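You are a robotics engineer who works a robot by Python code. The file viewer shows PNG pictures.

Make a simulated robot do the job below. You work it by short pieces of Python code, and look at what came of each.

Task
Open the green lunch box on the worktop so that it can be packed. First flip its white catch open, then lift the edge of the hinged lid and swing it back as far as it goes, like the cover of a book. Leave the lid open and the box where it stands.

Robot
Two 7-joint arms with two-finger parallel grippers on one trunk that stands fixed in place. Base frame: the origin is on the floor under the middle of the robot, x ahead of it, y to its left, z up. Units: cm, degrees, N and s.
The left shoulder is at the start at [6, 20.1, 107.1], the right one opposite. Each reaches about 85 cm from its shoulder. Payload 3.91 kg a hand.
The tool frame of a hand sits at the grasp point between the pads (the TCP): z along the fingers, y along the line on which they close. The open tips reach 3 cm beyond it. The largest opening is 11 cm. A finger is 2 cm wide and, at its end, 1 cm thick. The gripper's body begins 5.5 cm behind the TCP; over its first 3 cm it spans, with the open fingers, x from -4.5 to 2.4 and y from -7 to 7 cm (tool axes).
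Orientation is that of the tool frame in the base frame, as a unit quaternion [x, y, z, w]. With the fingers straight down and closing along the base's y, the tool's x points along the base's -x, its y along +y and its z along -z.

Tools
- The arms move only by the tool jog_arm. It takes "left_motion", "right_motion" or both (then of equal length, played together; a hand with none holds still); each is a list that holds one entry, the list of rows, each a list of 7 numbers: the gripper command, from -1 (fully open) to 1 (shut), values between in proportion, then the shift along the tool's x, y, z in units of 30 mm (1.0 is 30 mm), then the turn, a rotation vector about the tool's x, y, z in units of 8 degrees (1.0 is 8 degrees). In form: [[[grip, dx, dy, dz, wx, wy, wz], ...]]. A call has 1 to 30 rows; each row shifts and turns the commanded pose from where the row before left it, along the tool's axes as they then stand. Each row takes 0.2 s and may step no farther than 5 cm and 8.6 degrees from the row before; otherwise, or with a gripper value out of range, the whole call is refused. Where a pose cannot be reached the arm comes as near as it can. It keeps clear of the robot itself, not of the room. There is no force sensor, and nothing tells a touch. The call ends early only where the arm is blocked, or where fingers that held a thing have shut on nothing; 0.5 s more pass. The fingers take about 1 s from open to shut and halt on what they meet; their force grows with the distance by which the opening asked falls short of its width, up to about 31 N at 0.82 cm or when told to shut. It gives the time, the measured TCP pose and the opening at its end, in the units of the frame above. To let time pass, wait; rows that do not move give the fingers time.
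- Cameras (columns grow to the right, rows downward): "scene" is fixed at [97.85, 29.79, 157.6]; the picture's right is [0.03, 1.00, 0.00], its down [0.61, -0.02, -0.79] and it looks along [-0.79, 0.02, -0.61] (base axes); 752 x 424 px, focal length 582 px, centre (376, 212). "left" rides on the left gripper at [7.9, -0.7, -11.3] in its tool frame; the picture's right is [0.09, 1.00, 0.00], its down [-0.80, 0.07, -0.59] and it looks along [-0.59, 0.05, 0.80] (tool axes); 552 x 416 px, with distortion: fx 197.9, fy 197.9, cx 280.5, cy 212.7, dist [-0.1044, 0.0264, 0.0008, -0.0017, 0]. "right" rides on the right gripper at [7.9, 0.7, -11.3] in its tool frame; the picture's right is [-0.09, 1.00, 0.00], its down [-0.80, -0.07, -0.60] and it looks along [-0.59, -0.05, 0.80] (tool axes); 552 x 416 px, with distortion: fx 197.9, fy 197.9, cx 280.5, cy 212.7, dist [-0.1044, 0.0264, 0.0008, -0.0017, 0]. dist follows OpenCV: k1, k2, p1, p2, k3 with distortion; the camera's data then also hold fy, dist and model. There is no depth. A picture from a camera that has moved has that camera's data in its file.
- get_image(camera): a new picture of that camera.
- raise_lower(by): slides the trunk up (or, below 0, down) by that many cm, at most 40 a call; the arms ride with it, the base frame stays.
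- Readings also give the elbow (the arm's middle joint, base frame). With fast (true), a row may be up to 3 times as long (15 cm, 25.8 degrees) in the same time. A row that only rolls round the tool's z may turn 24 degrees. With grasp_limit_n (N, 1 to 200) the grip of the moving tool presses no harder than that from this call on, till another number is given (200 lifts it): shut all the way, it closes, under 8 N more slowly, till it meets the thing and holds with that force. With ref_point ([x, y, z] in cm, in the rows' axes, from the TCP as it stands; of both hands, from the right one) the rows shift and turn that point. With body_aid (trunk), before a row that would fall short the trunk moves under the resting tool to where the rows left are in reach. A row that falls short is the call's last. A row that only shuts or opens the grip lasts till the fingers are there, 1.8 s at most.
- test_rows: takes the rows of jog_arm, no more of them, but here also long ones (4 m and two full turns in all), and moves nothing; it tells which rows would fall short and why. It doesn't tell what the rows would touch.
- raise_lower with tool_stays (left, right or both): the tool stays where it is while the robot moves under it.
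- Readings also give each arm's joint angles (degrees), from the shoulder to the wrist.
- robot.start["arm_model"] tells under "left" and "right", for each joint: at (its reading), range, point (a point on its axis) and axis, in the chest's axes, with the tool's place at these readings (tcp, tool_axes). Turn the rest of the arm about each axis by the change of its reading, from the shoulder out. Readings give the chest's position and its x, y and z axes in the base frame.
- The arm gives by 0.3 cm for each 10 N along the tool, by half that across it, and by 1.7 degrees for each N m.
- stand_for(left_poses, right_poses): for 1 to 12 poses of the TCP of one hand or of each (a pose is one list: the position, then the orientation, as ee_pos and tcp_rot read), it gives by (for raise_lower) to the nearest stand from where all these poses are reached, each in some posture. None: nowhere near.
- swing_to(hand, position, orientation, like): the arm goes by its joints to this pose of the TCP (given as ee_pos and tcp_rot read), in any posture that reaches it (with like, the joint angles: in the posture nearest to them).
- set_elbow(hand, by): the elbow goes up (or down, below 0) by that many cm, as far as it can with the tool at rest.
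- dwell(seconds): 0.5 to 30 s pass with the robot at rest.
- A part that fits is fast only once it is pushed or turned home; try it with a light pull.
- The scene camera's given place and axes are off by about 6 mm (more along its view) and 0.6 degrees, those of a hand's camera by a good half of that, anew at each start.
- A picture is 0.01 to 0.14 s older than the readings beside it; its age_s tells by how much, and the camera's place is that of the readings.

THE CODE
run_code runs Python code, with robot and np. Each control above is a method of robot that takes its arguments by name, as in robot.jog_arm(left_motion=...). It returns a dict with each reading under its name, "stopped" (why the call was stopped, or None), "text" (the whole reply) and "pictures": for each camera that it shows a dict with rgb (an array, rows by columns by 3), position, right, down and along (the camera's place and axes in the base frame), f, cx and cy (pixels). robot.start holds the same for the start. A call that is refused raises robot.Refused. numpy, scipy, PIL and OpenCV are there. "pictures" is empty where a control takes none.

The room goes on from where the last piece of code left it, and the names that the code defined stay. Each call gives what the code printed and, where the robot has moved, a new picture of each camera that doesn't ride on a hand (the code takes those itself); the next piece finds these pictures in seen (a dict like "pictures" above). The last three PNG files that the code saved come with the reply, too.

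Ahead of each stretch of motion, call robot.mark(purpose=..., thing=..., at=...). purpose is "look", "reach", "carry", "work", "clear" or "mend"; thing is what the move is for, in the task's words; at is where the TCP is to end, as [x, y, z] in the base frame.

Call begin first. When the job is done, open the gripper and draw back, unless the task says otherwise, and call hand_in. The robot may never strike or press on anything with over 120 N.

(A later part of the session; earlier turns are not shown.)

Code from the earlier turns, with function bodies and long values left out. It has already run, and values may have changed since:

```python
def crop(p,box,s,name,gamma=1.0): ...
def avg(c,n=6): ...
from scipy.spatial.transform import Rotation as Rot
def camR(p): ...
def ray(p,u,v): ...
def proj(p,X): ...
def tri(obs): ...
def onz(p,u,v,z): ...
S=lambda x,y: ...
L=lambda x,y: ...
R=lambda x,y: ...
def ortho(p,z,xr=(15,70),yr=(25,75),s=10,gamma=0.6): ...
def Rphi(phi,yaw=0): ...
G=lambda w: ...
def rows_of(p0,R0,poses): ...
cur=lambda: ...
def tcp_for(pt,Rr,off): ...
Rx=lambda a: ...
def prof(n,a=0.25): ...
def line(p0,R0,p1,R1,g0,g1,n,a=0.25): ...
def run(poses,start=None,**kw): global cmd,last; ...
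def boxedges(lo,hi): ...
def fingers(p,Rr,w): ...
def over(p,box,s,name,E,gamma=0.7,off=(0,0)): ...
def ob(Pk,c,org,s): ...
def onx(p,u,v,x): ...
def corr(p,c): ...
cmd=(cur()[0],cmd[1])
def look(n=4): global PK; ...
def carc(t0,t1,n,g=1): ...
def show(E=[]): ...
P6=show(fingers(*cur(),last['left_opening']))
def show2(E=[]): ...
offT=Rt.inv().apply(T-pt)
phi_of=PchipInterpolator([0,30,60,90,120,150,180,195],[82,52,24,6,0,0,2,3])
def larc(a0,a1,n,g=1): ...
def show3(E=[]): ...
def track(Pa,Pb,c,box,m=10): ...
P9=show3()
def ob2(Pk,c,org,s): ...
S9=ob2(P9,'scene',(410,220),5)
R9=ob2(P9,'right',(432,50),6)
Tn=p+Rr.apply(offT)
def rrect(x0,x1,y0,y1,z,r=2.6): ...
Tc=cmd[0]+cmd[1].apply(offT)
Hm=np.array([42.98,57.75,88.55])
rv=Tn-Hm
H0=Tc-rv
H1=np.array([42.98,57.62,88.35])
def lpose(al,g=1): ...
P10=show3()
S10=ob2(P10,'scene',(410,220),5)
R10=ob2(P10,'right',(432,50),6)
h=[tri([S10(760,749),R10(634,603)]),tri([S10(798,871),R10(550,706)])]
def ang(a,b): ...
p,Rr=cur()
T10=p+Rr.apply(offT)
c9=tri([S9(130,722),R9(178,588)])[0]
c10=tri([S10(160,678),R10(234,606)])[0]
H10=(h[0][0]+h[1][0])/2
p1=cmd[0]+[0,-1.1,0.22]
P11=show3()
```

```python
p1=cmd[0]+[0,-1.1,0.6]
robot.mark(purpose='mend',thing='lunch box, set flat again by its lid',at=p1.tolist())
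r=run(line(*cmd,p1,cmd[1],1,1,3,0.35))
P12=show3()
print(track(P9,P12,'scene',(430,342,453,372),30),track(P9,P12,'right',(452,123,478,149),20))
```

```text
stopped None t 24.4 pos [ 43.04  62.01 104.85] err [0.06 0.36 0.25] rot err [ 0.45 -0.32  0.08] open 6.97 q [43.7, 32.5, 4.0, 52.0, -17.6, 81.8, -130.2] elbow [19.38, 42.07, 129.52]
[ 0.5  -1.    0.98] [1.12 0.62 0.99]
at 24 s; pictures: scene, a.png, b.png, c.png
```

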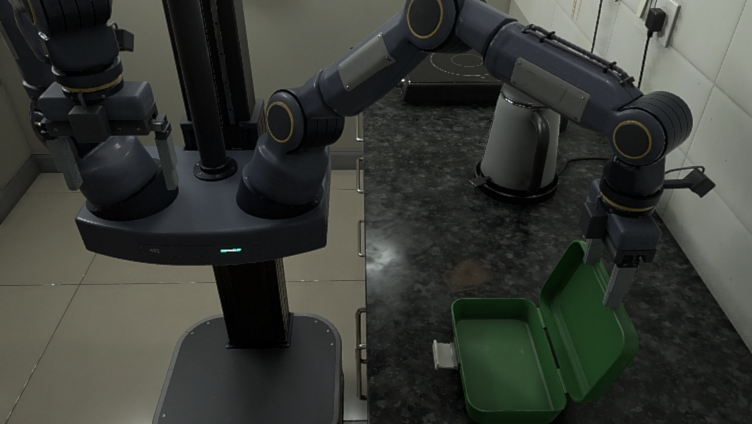

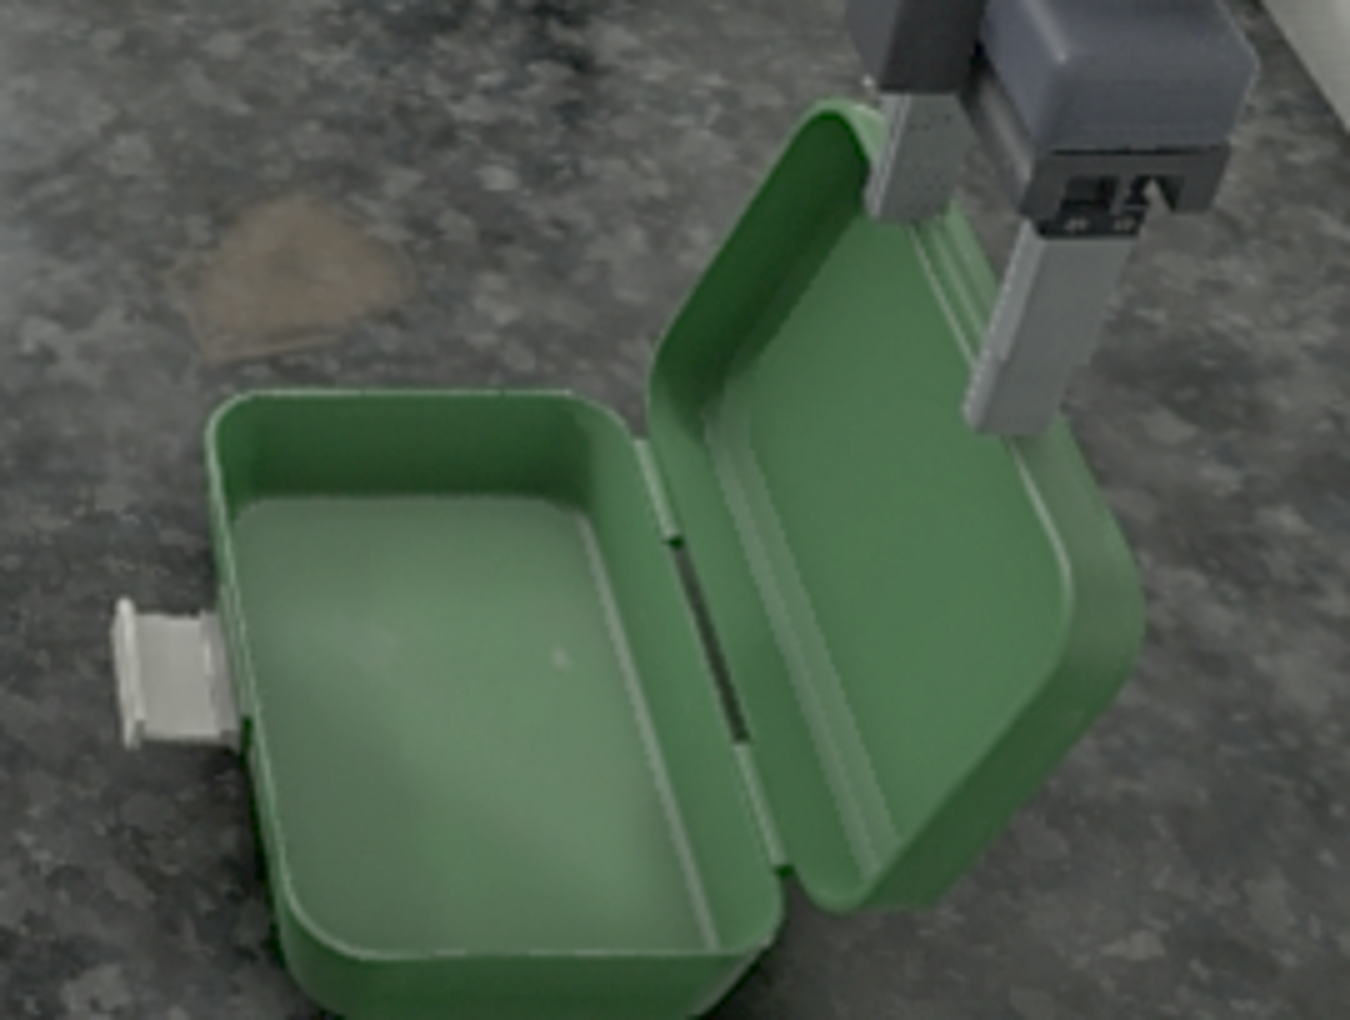

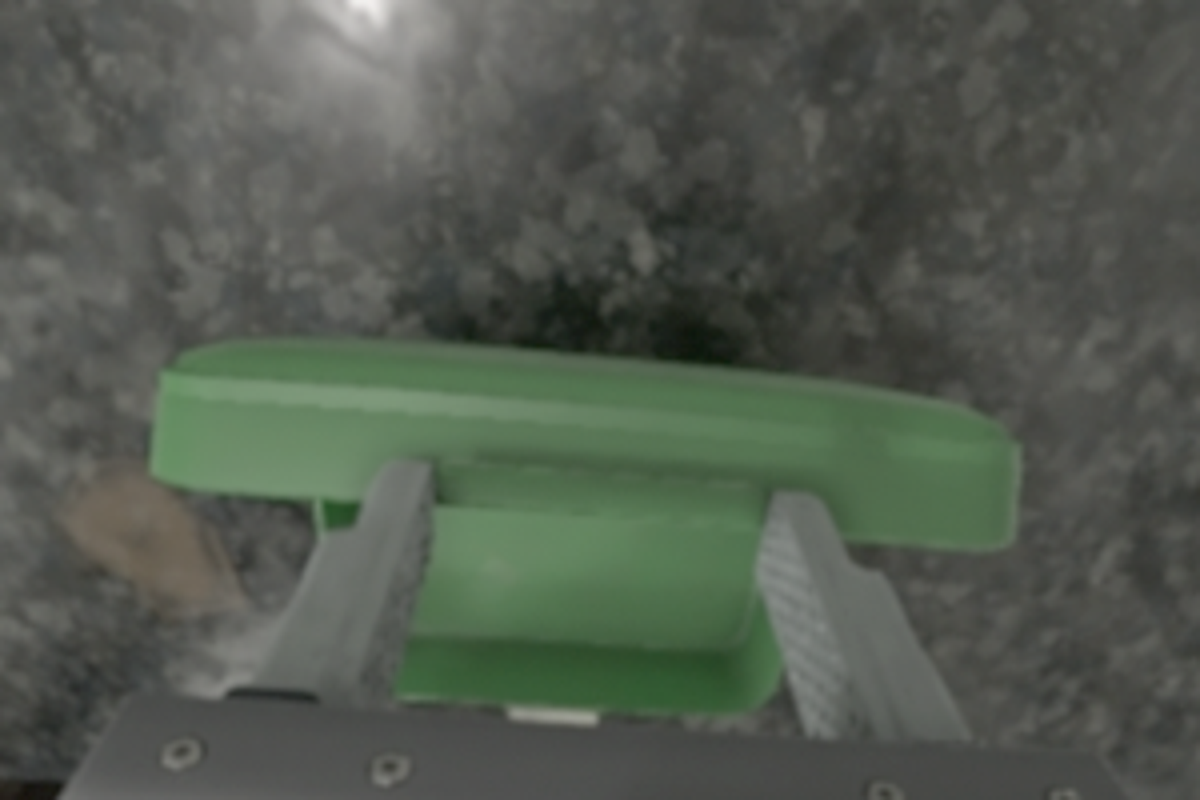

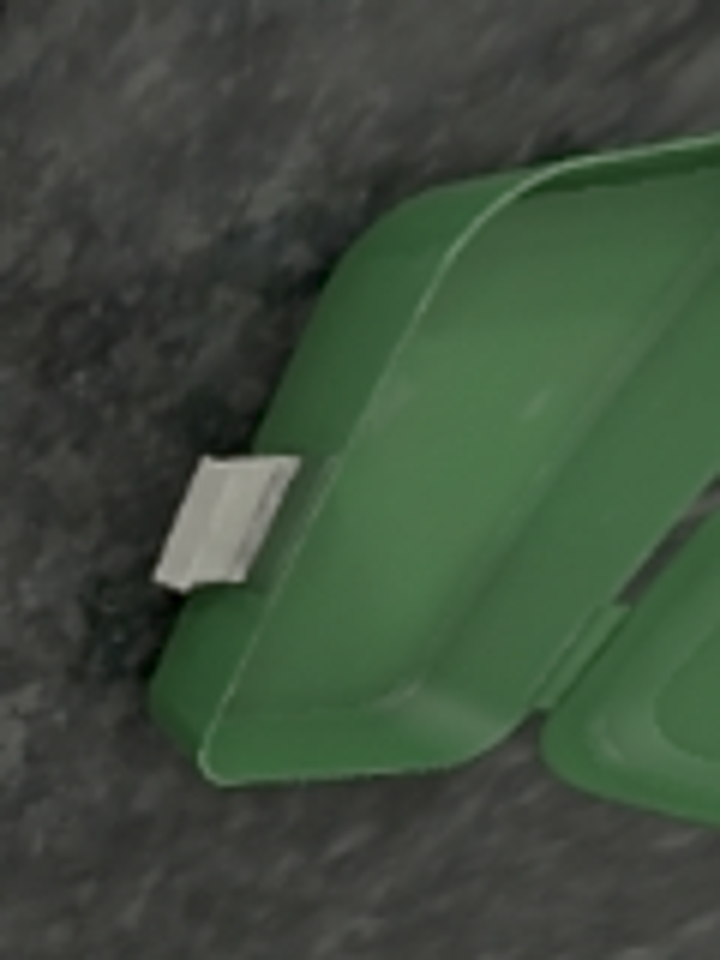

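```python
p0=cmd[0]; pe=np.array([37,47,117.]); pm=p0+[0,0,9]
poses=[(p0,cmd[1],-1)]+[((1-s)**2*p0+2*s*(1-s)*pm+s*s*pe,cmd[1],-1) for s in prof(10,0.3)]
t=robot.test_rows(left_motion=[rows_of(*cmd,poses)])['text']; print(t)
if 'every row' in t:
    robot.mark(purpose='clear',thing='hinged lid',at=pe.tolist())
    r=run(poses)
    P13=show3()
    print(track(P9,P13,'scene',(430,342,453,372),30),track(P6,P13,'scene',(425,342,448,372),30),'lid',track(P12,P13,'scene',(605,325,642,385),20))
```

```text
every row is in reach
stopped None t 27.6 pos [ 36.97  47.12 116.95] err [-0.03  0.12 -0.05] rot err [ 0.04 -0.24 -0.  ] open 10.98 q [32.3, 5.5, 7.4, 77.0, -18.8, 88.4, -116.0] elbow [8.74, 33.45, 138.13]
[ 6.5  11.25  0.77] [11.75 10.88  0.84] lid [10.75 -8.62  0.8 ]
at 28 s; pictures: scene, a.png, b.png, c.png
```

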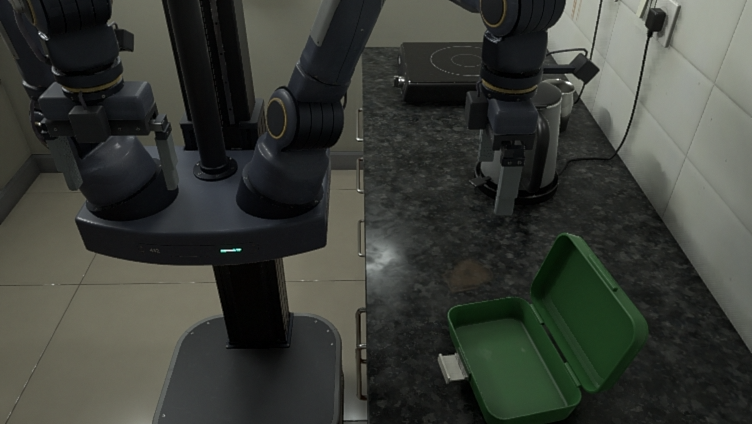

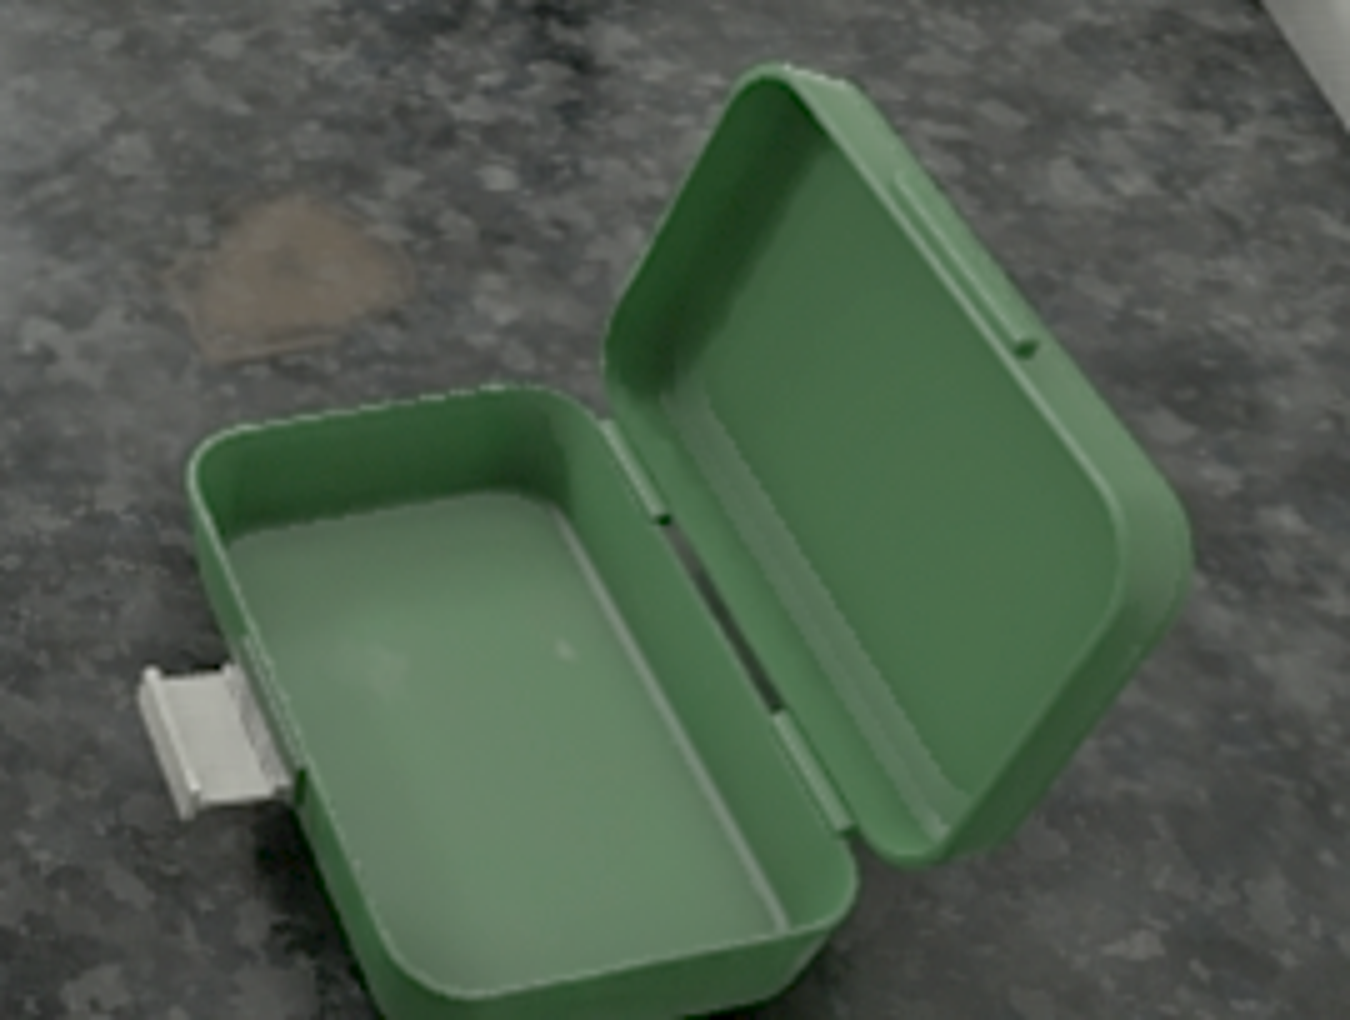

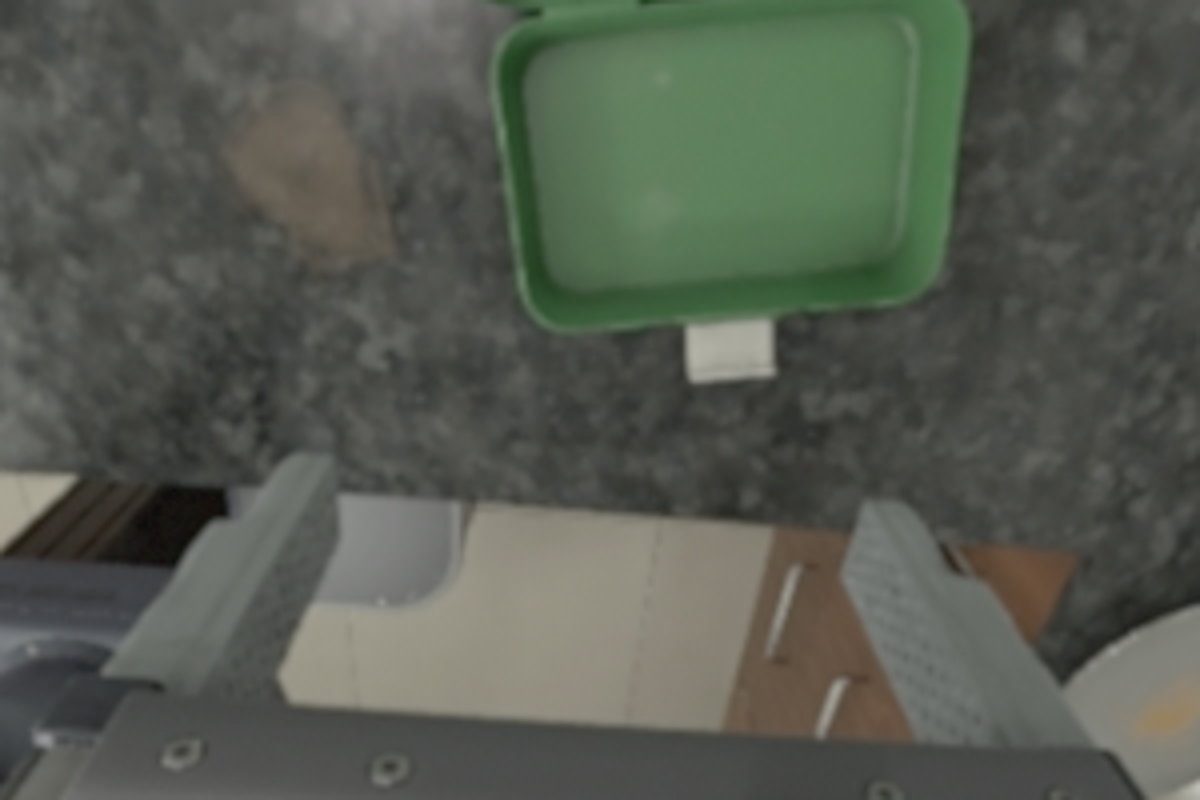

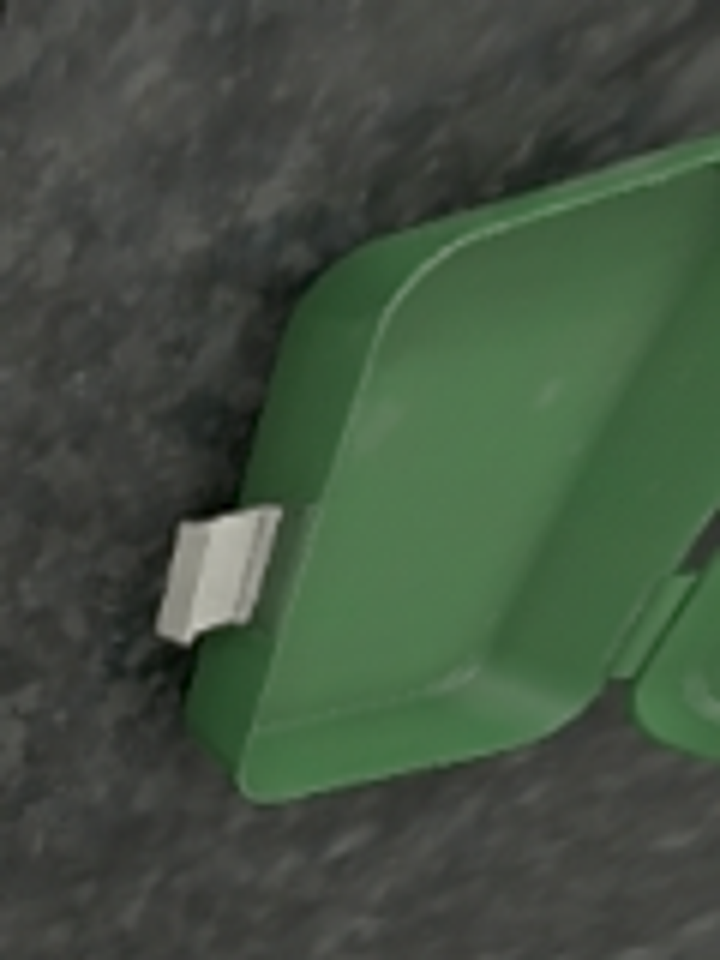

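```python
S13=ob2(P13,'scene',(410,220),5)
a,b=onz(*S13(607,425),88.6),onz(*S13(846,831),88.6); print(a,b)
u=(b-a)/np.linalg.norm(b-a); yaw=np.degrees(np.arctan2(u[1],u[0])); v=np.array([-u[1],u[0],0]); Hh=(a+b)/2
C=Hh-7.0*v; print('yaw',yaw,'centre',C,'start centre',[43,49.78])
def onplane(p,uu,vv,X0,n):
    o,d=ray(p,uu,vv); return o+d*((X0-o)@n)/(d@n)
te=onplane(*S13(1026,348),Hh+3.5*u,u)-Hh; print('tab angle',90+np.degrees(np.arctan2(te@v,te[2])),np.hypot(te@v,te[2]))
Rz=Rot.from_euler('z',yaw,degrees=True)
rim=rrect(-10.3,10.3,-13.75,-0.3,0)
E=[Hh+Rz.apply(rim),Hh+(Rz*Rx(-106)).apply(rim),np.array([43,56.8,88.6])+rim]
over(P13['scene'],(420,220,670,424),6,'a.png',E,0.55)
over(P13['left'],(0,0,552,416),2,'b.png',[],0.7)
```

```text
[34.24 56.97 88.6 ] [49.62 59.9  88.6 ]
yaw 10.772329696981625 centre [43.24 51.56 88.6 ] start centre [43, 49.78]
tab angle 107.01068936546105 14.431353321255525
at 28 s; pictures: a.png, b.png
```

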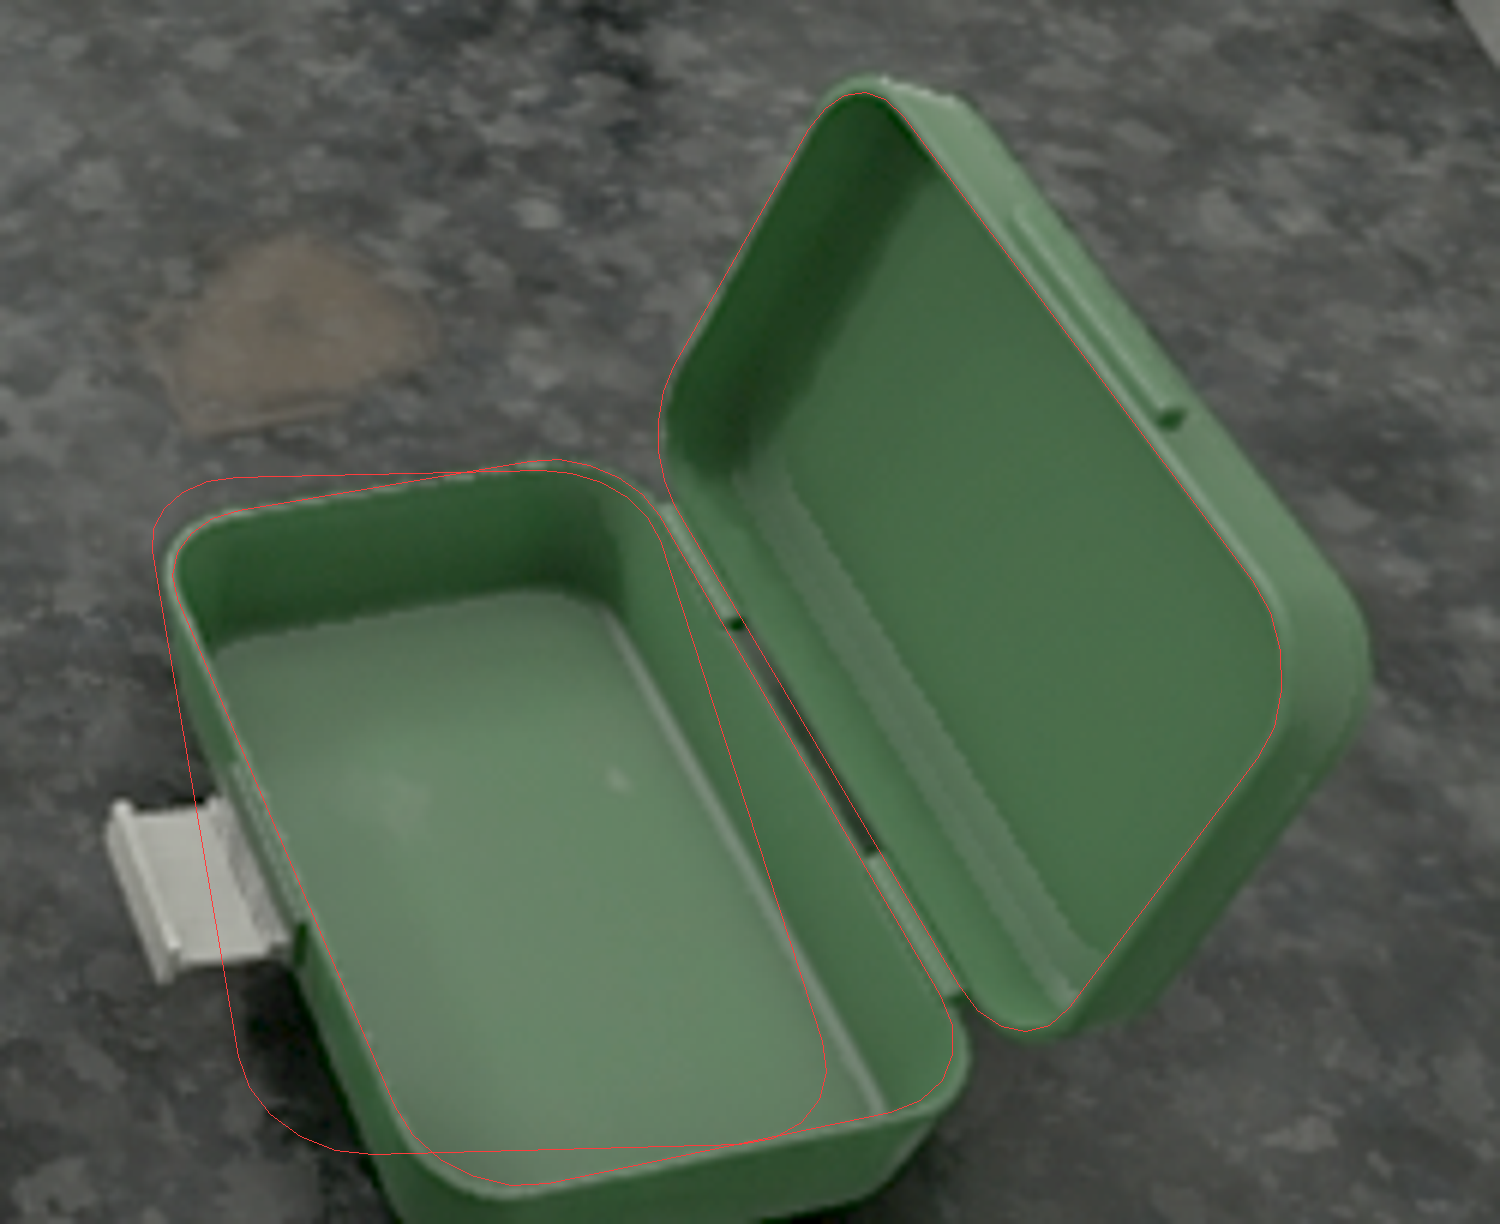

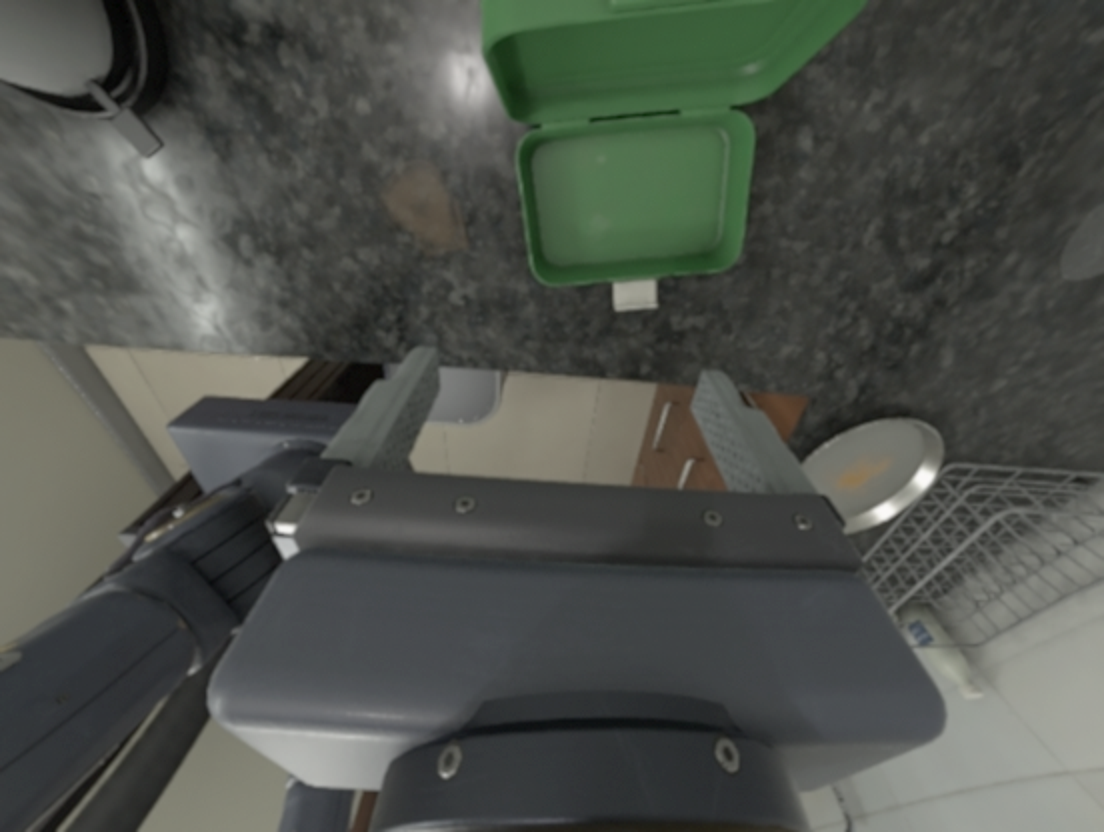

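Request:
hand_in()

```text
Handed in.
```

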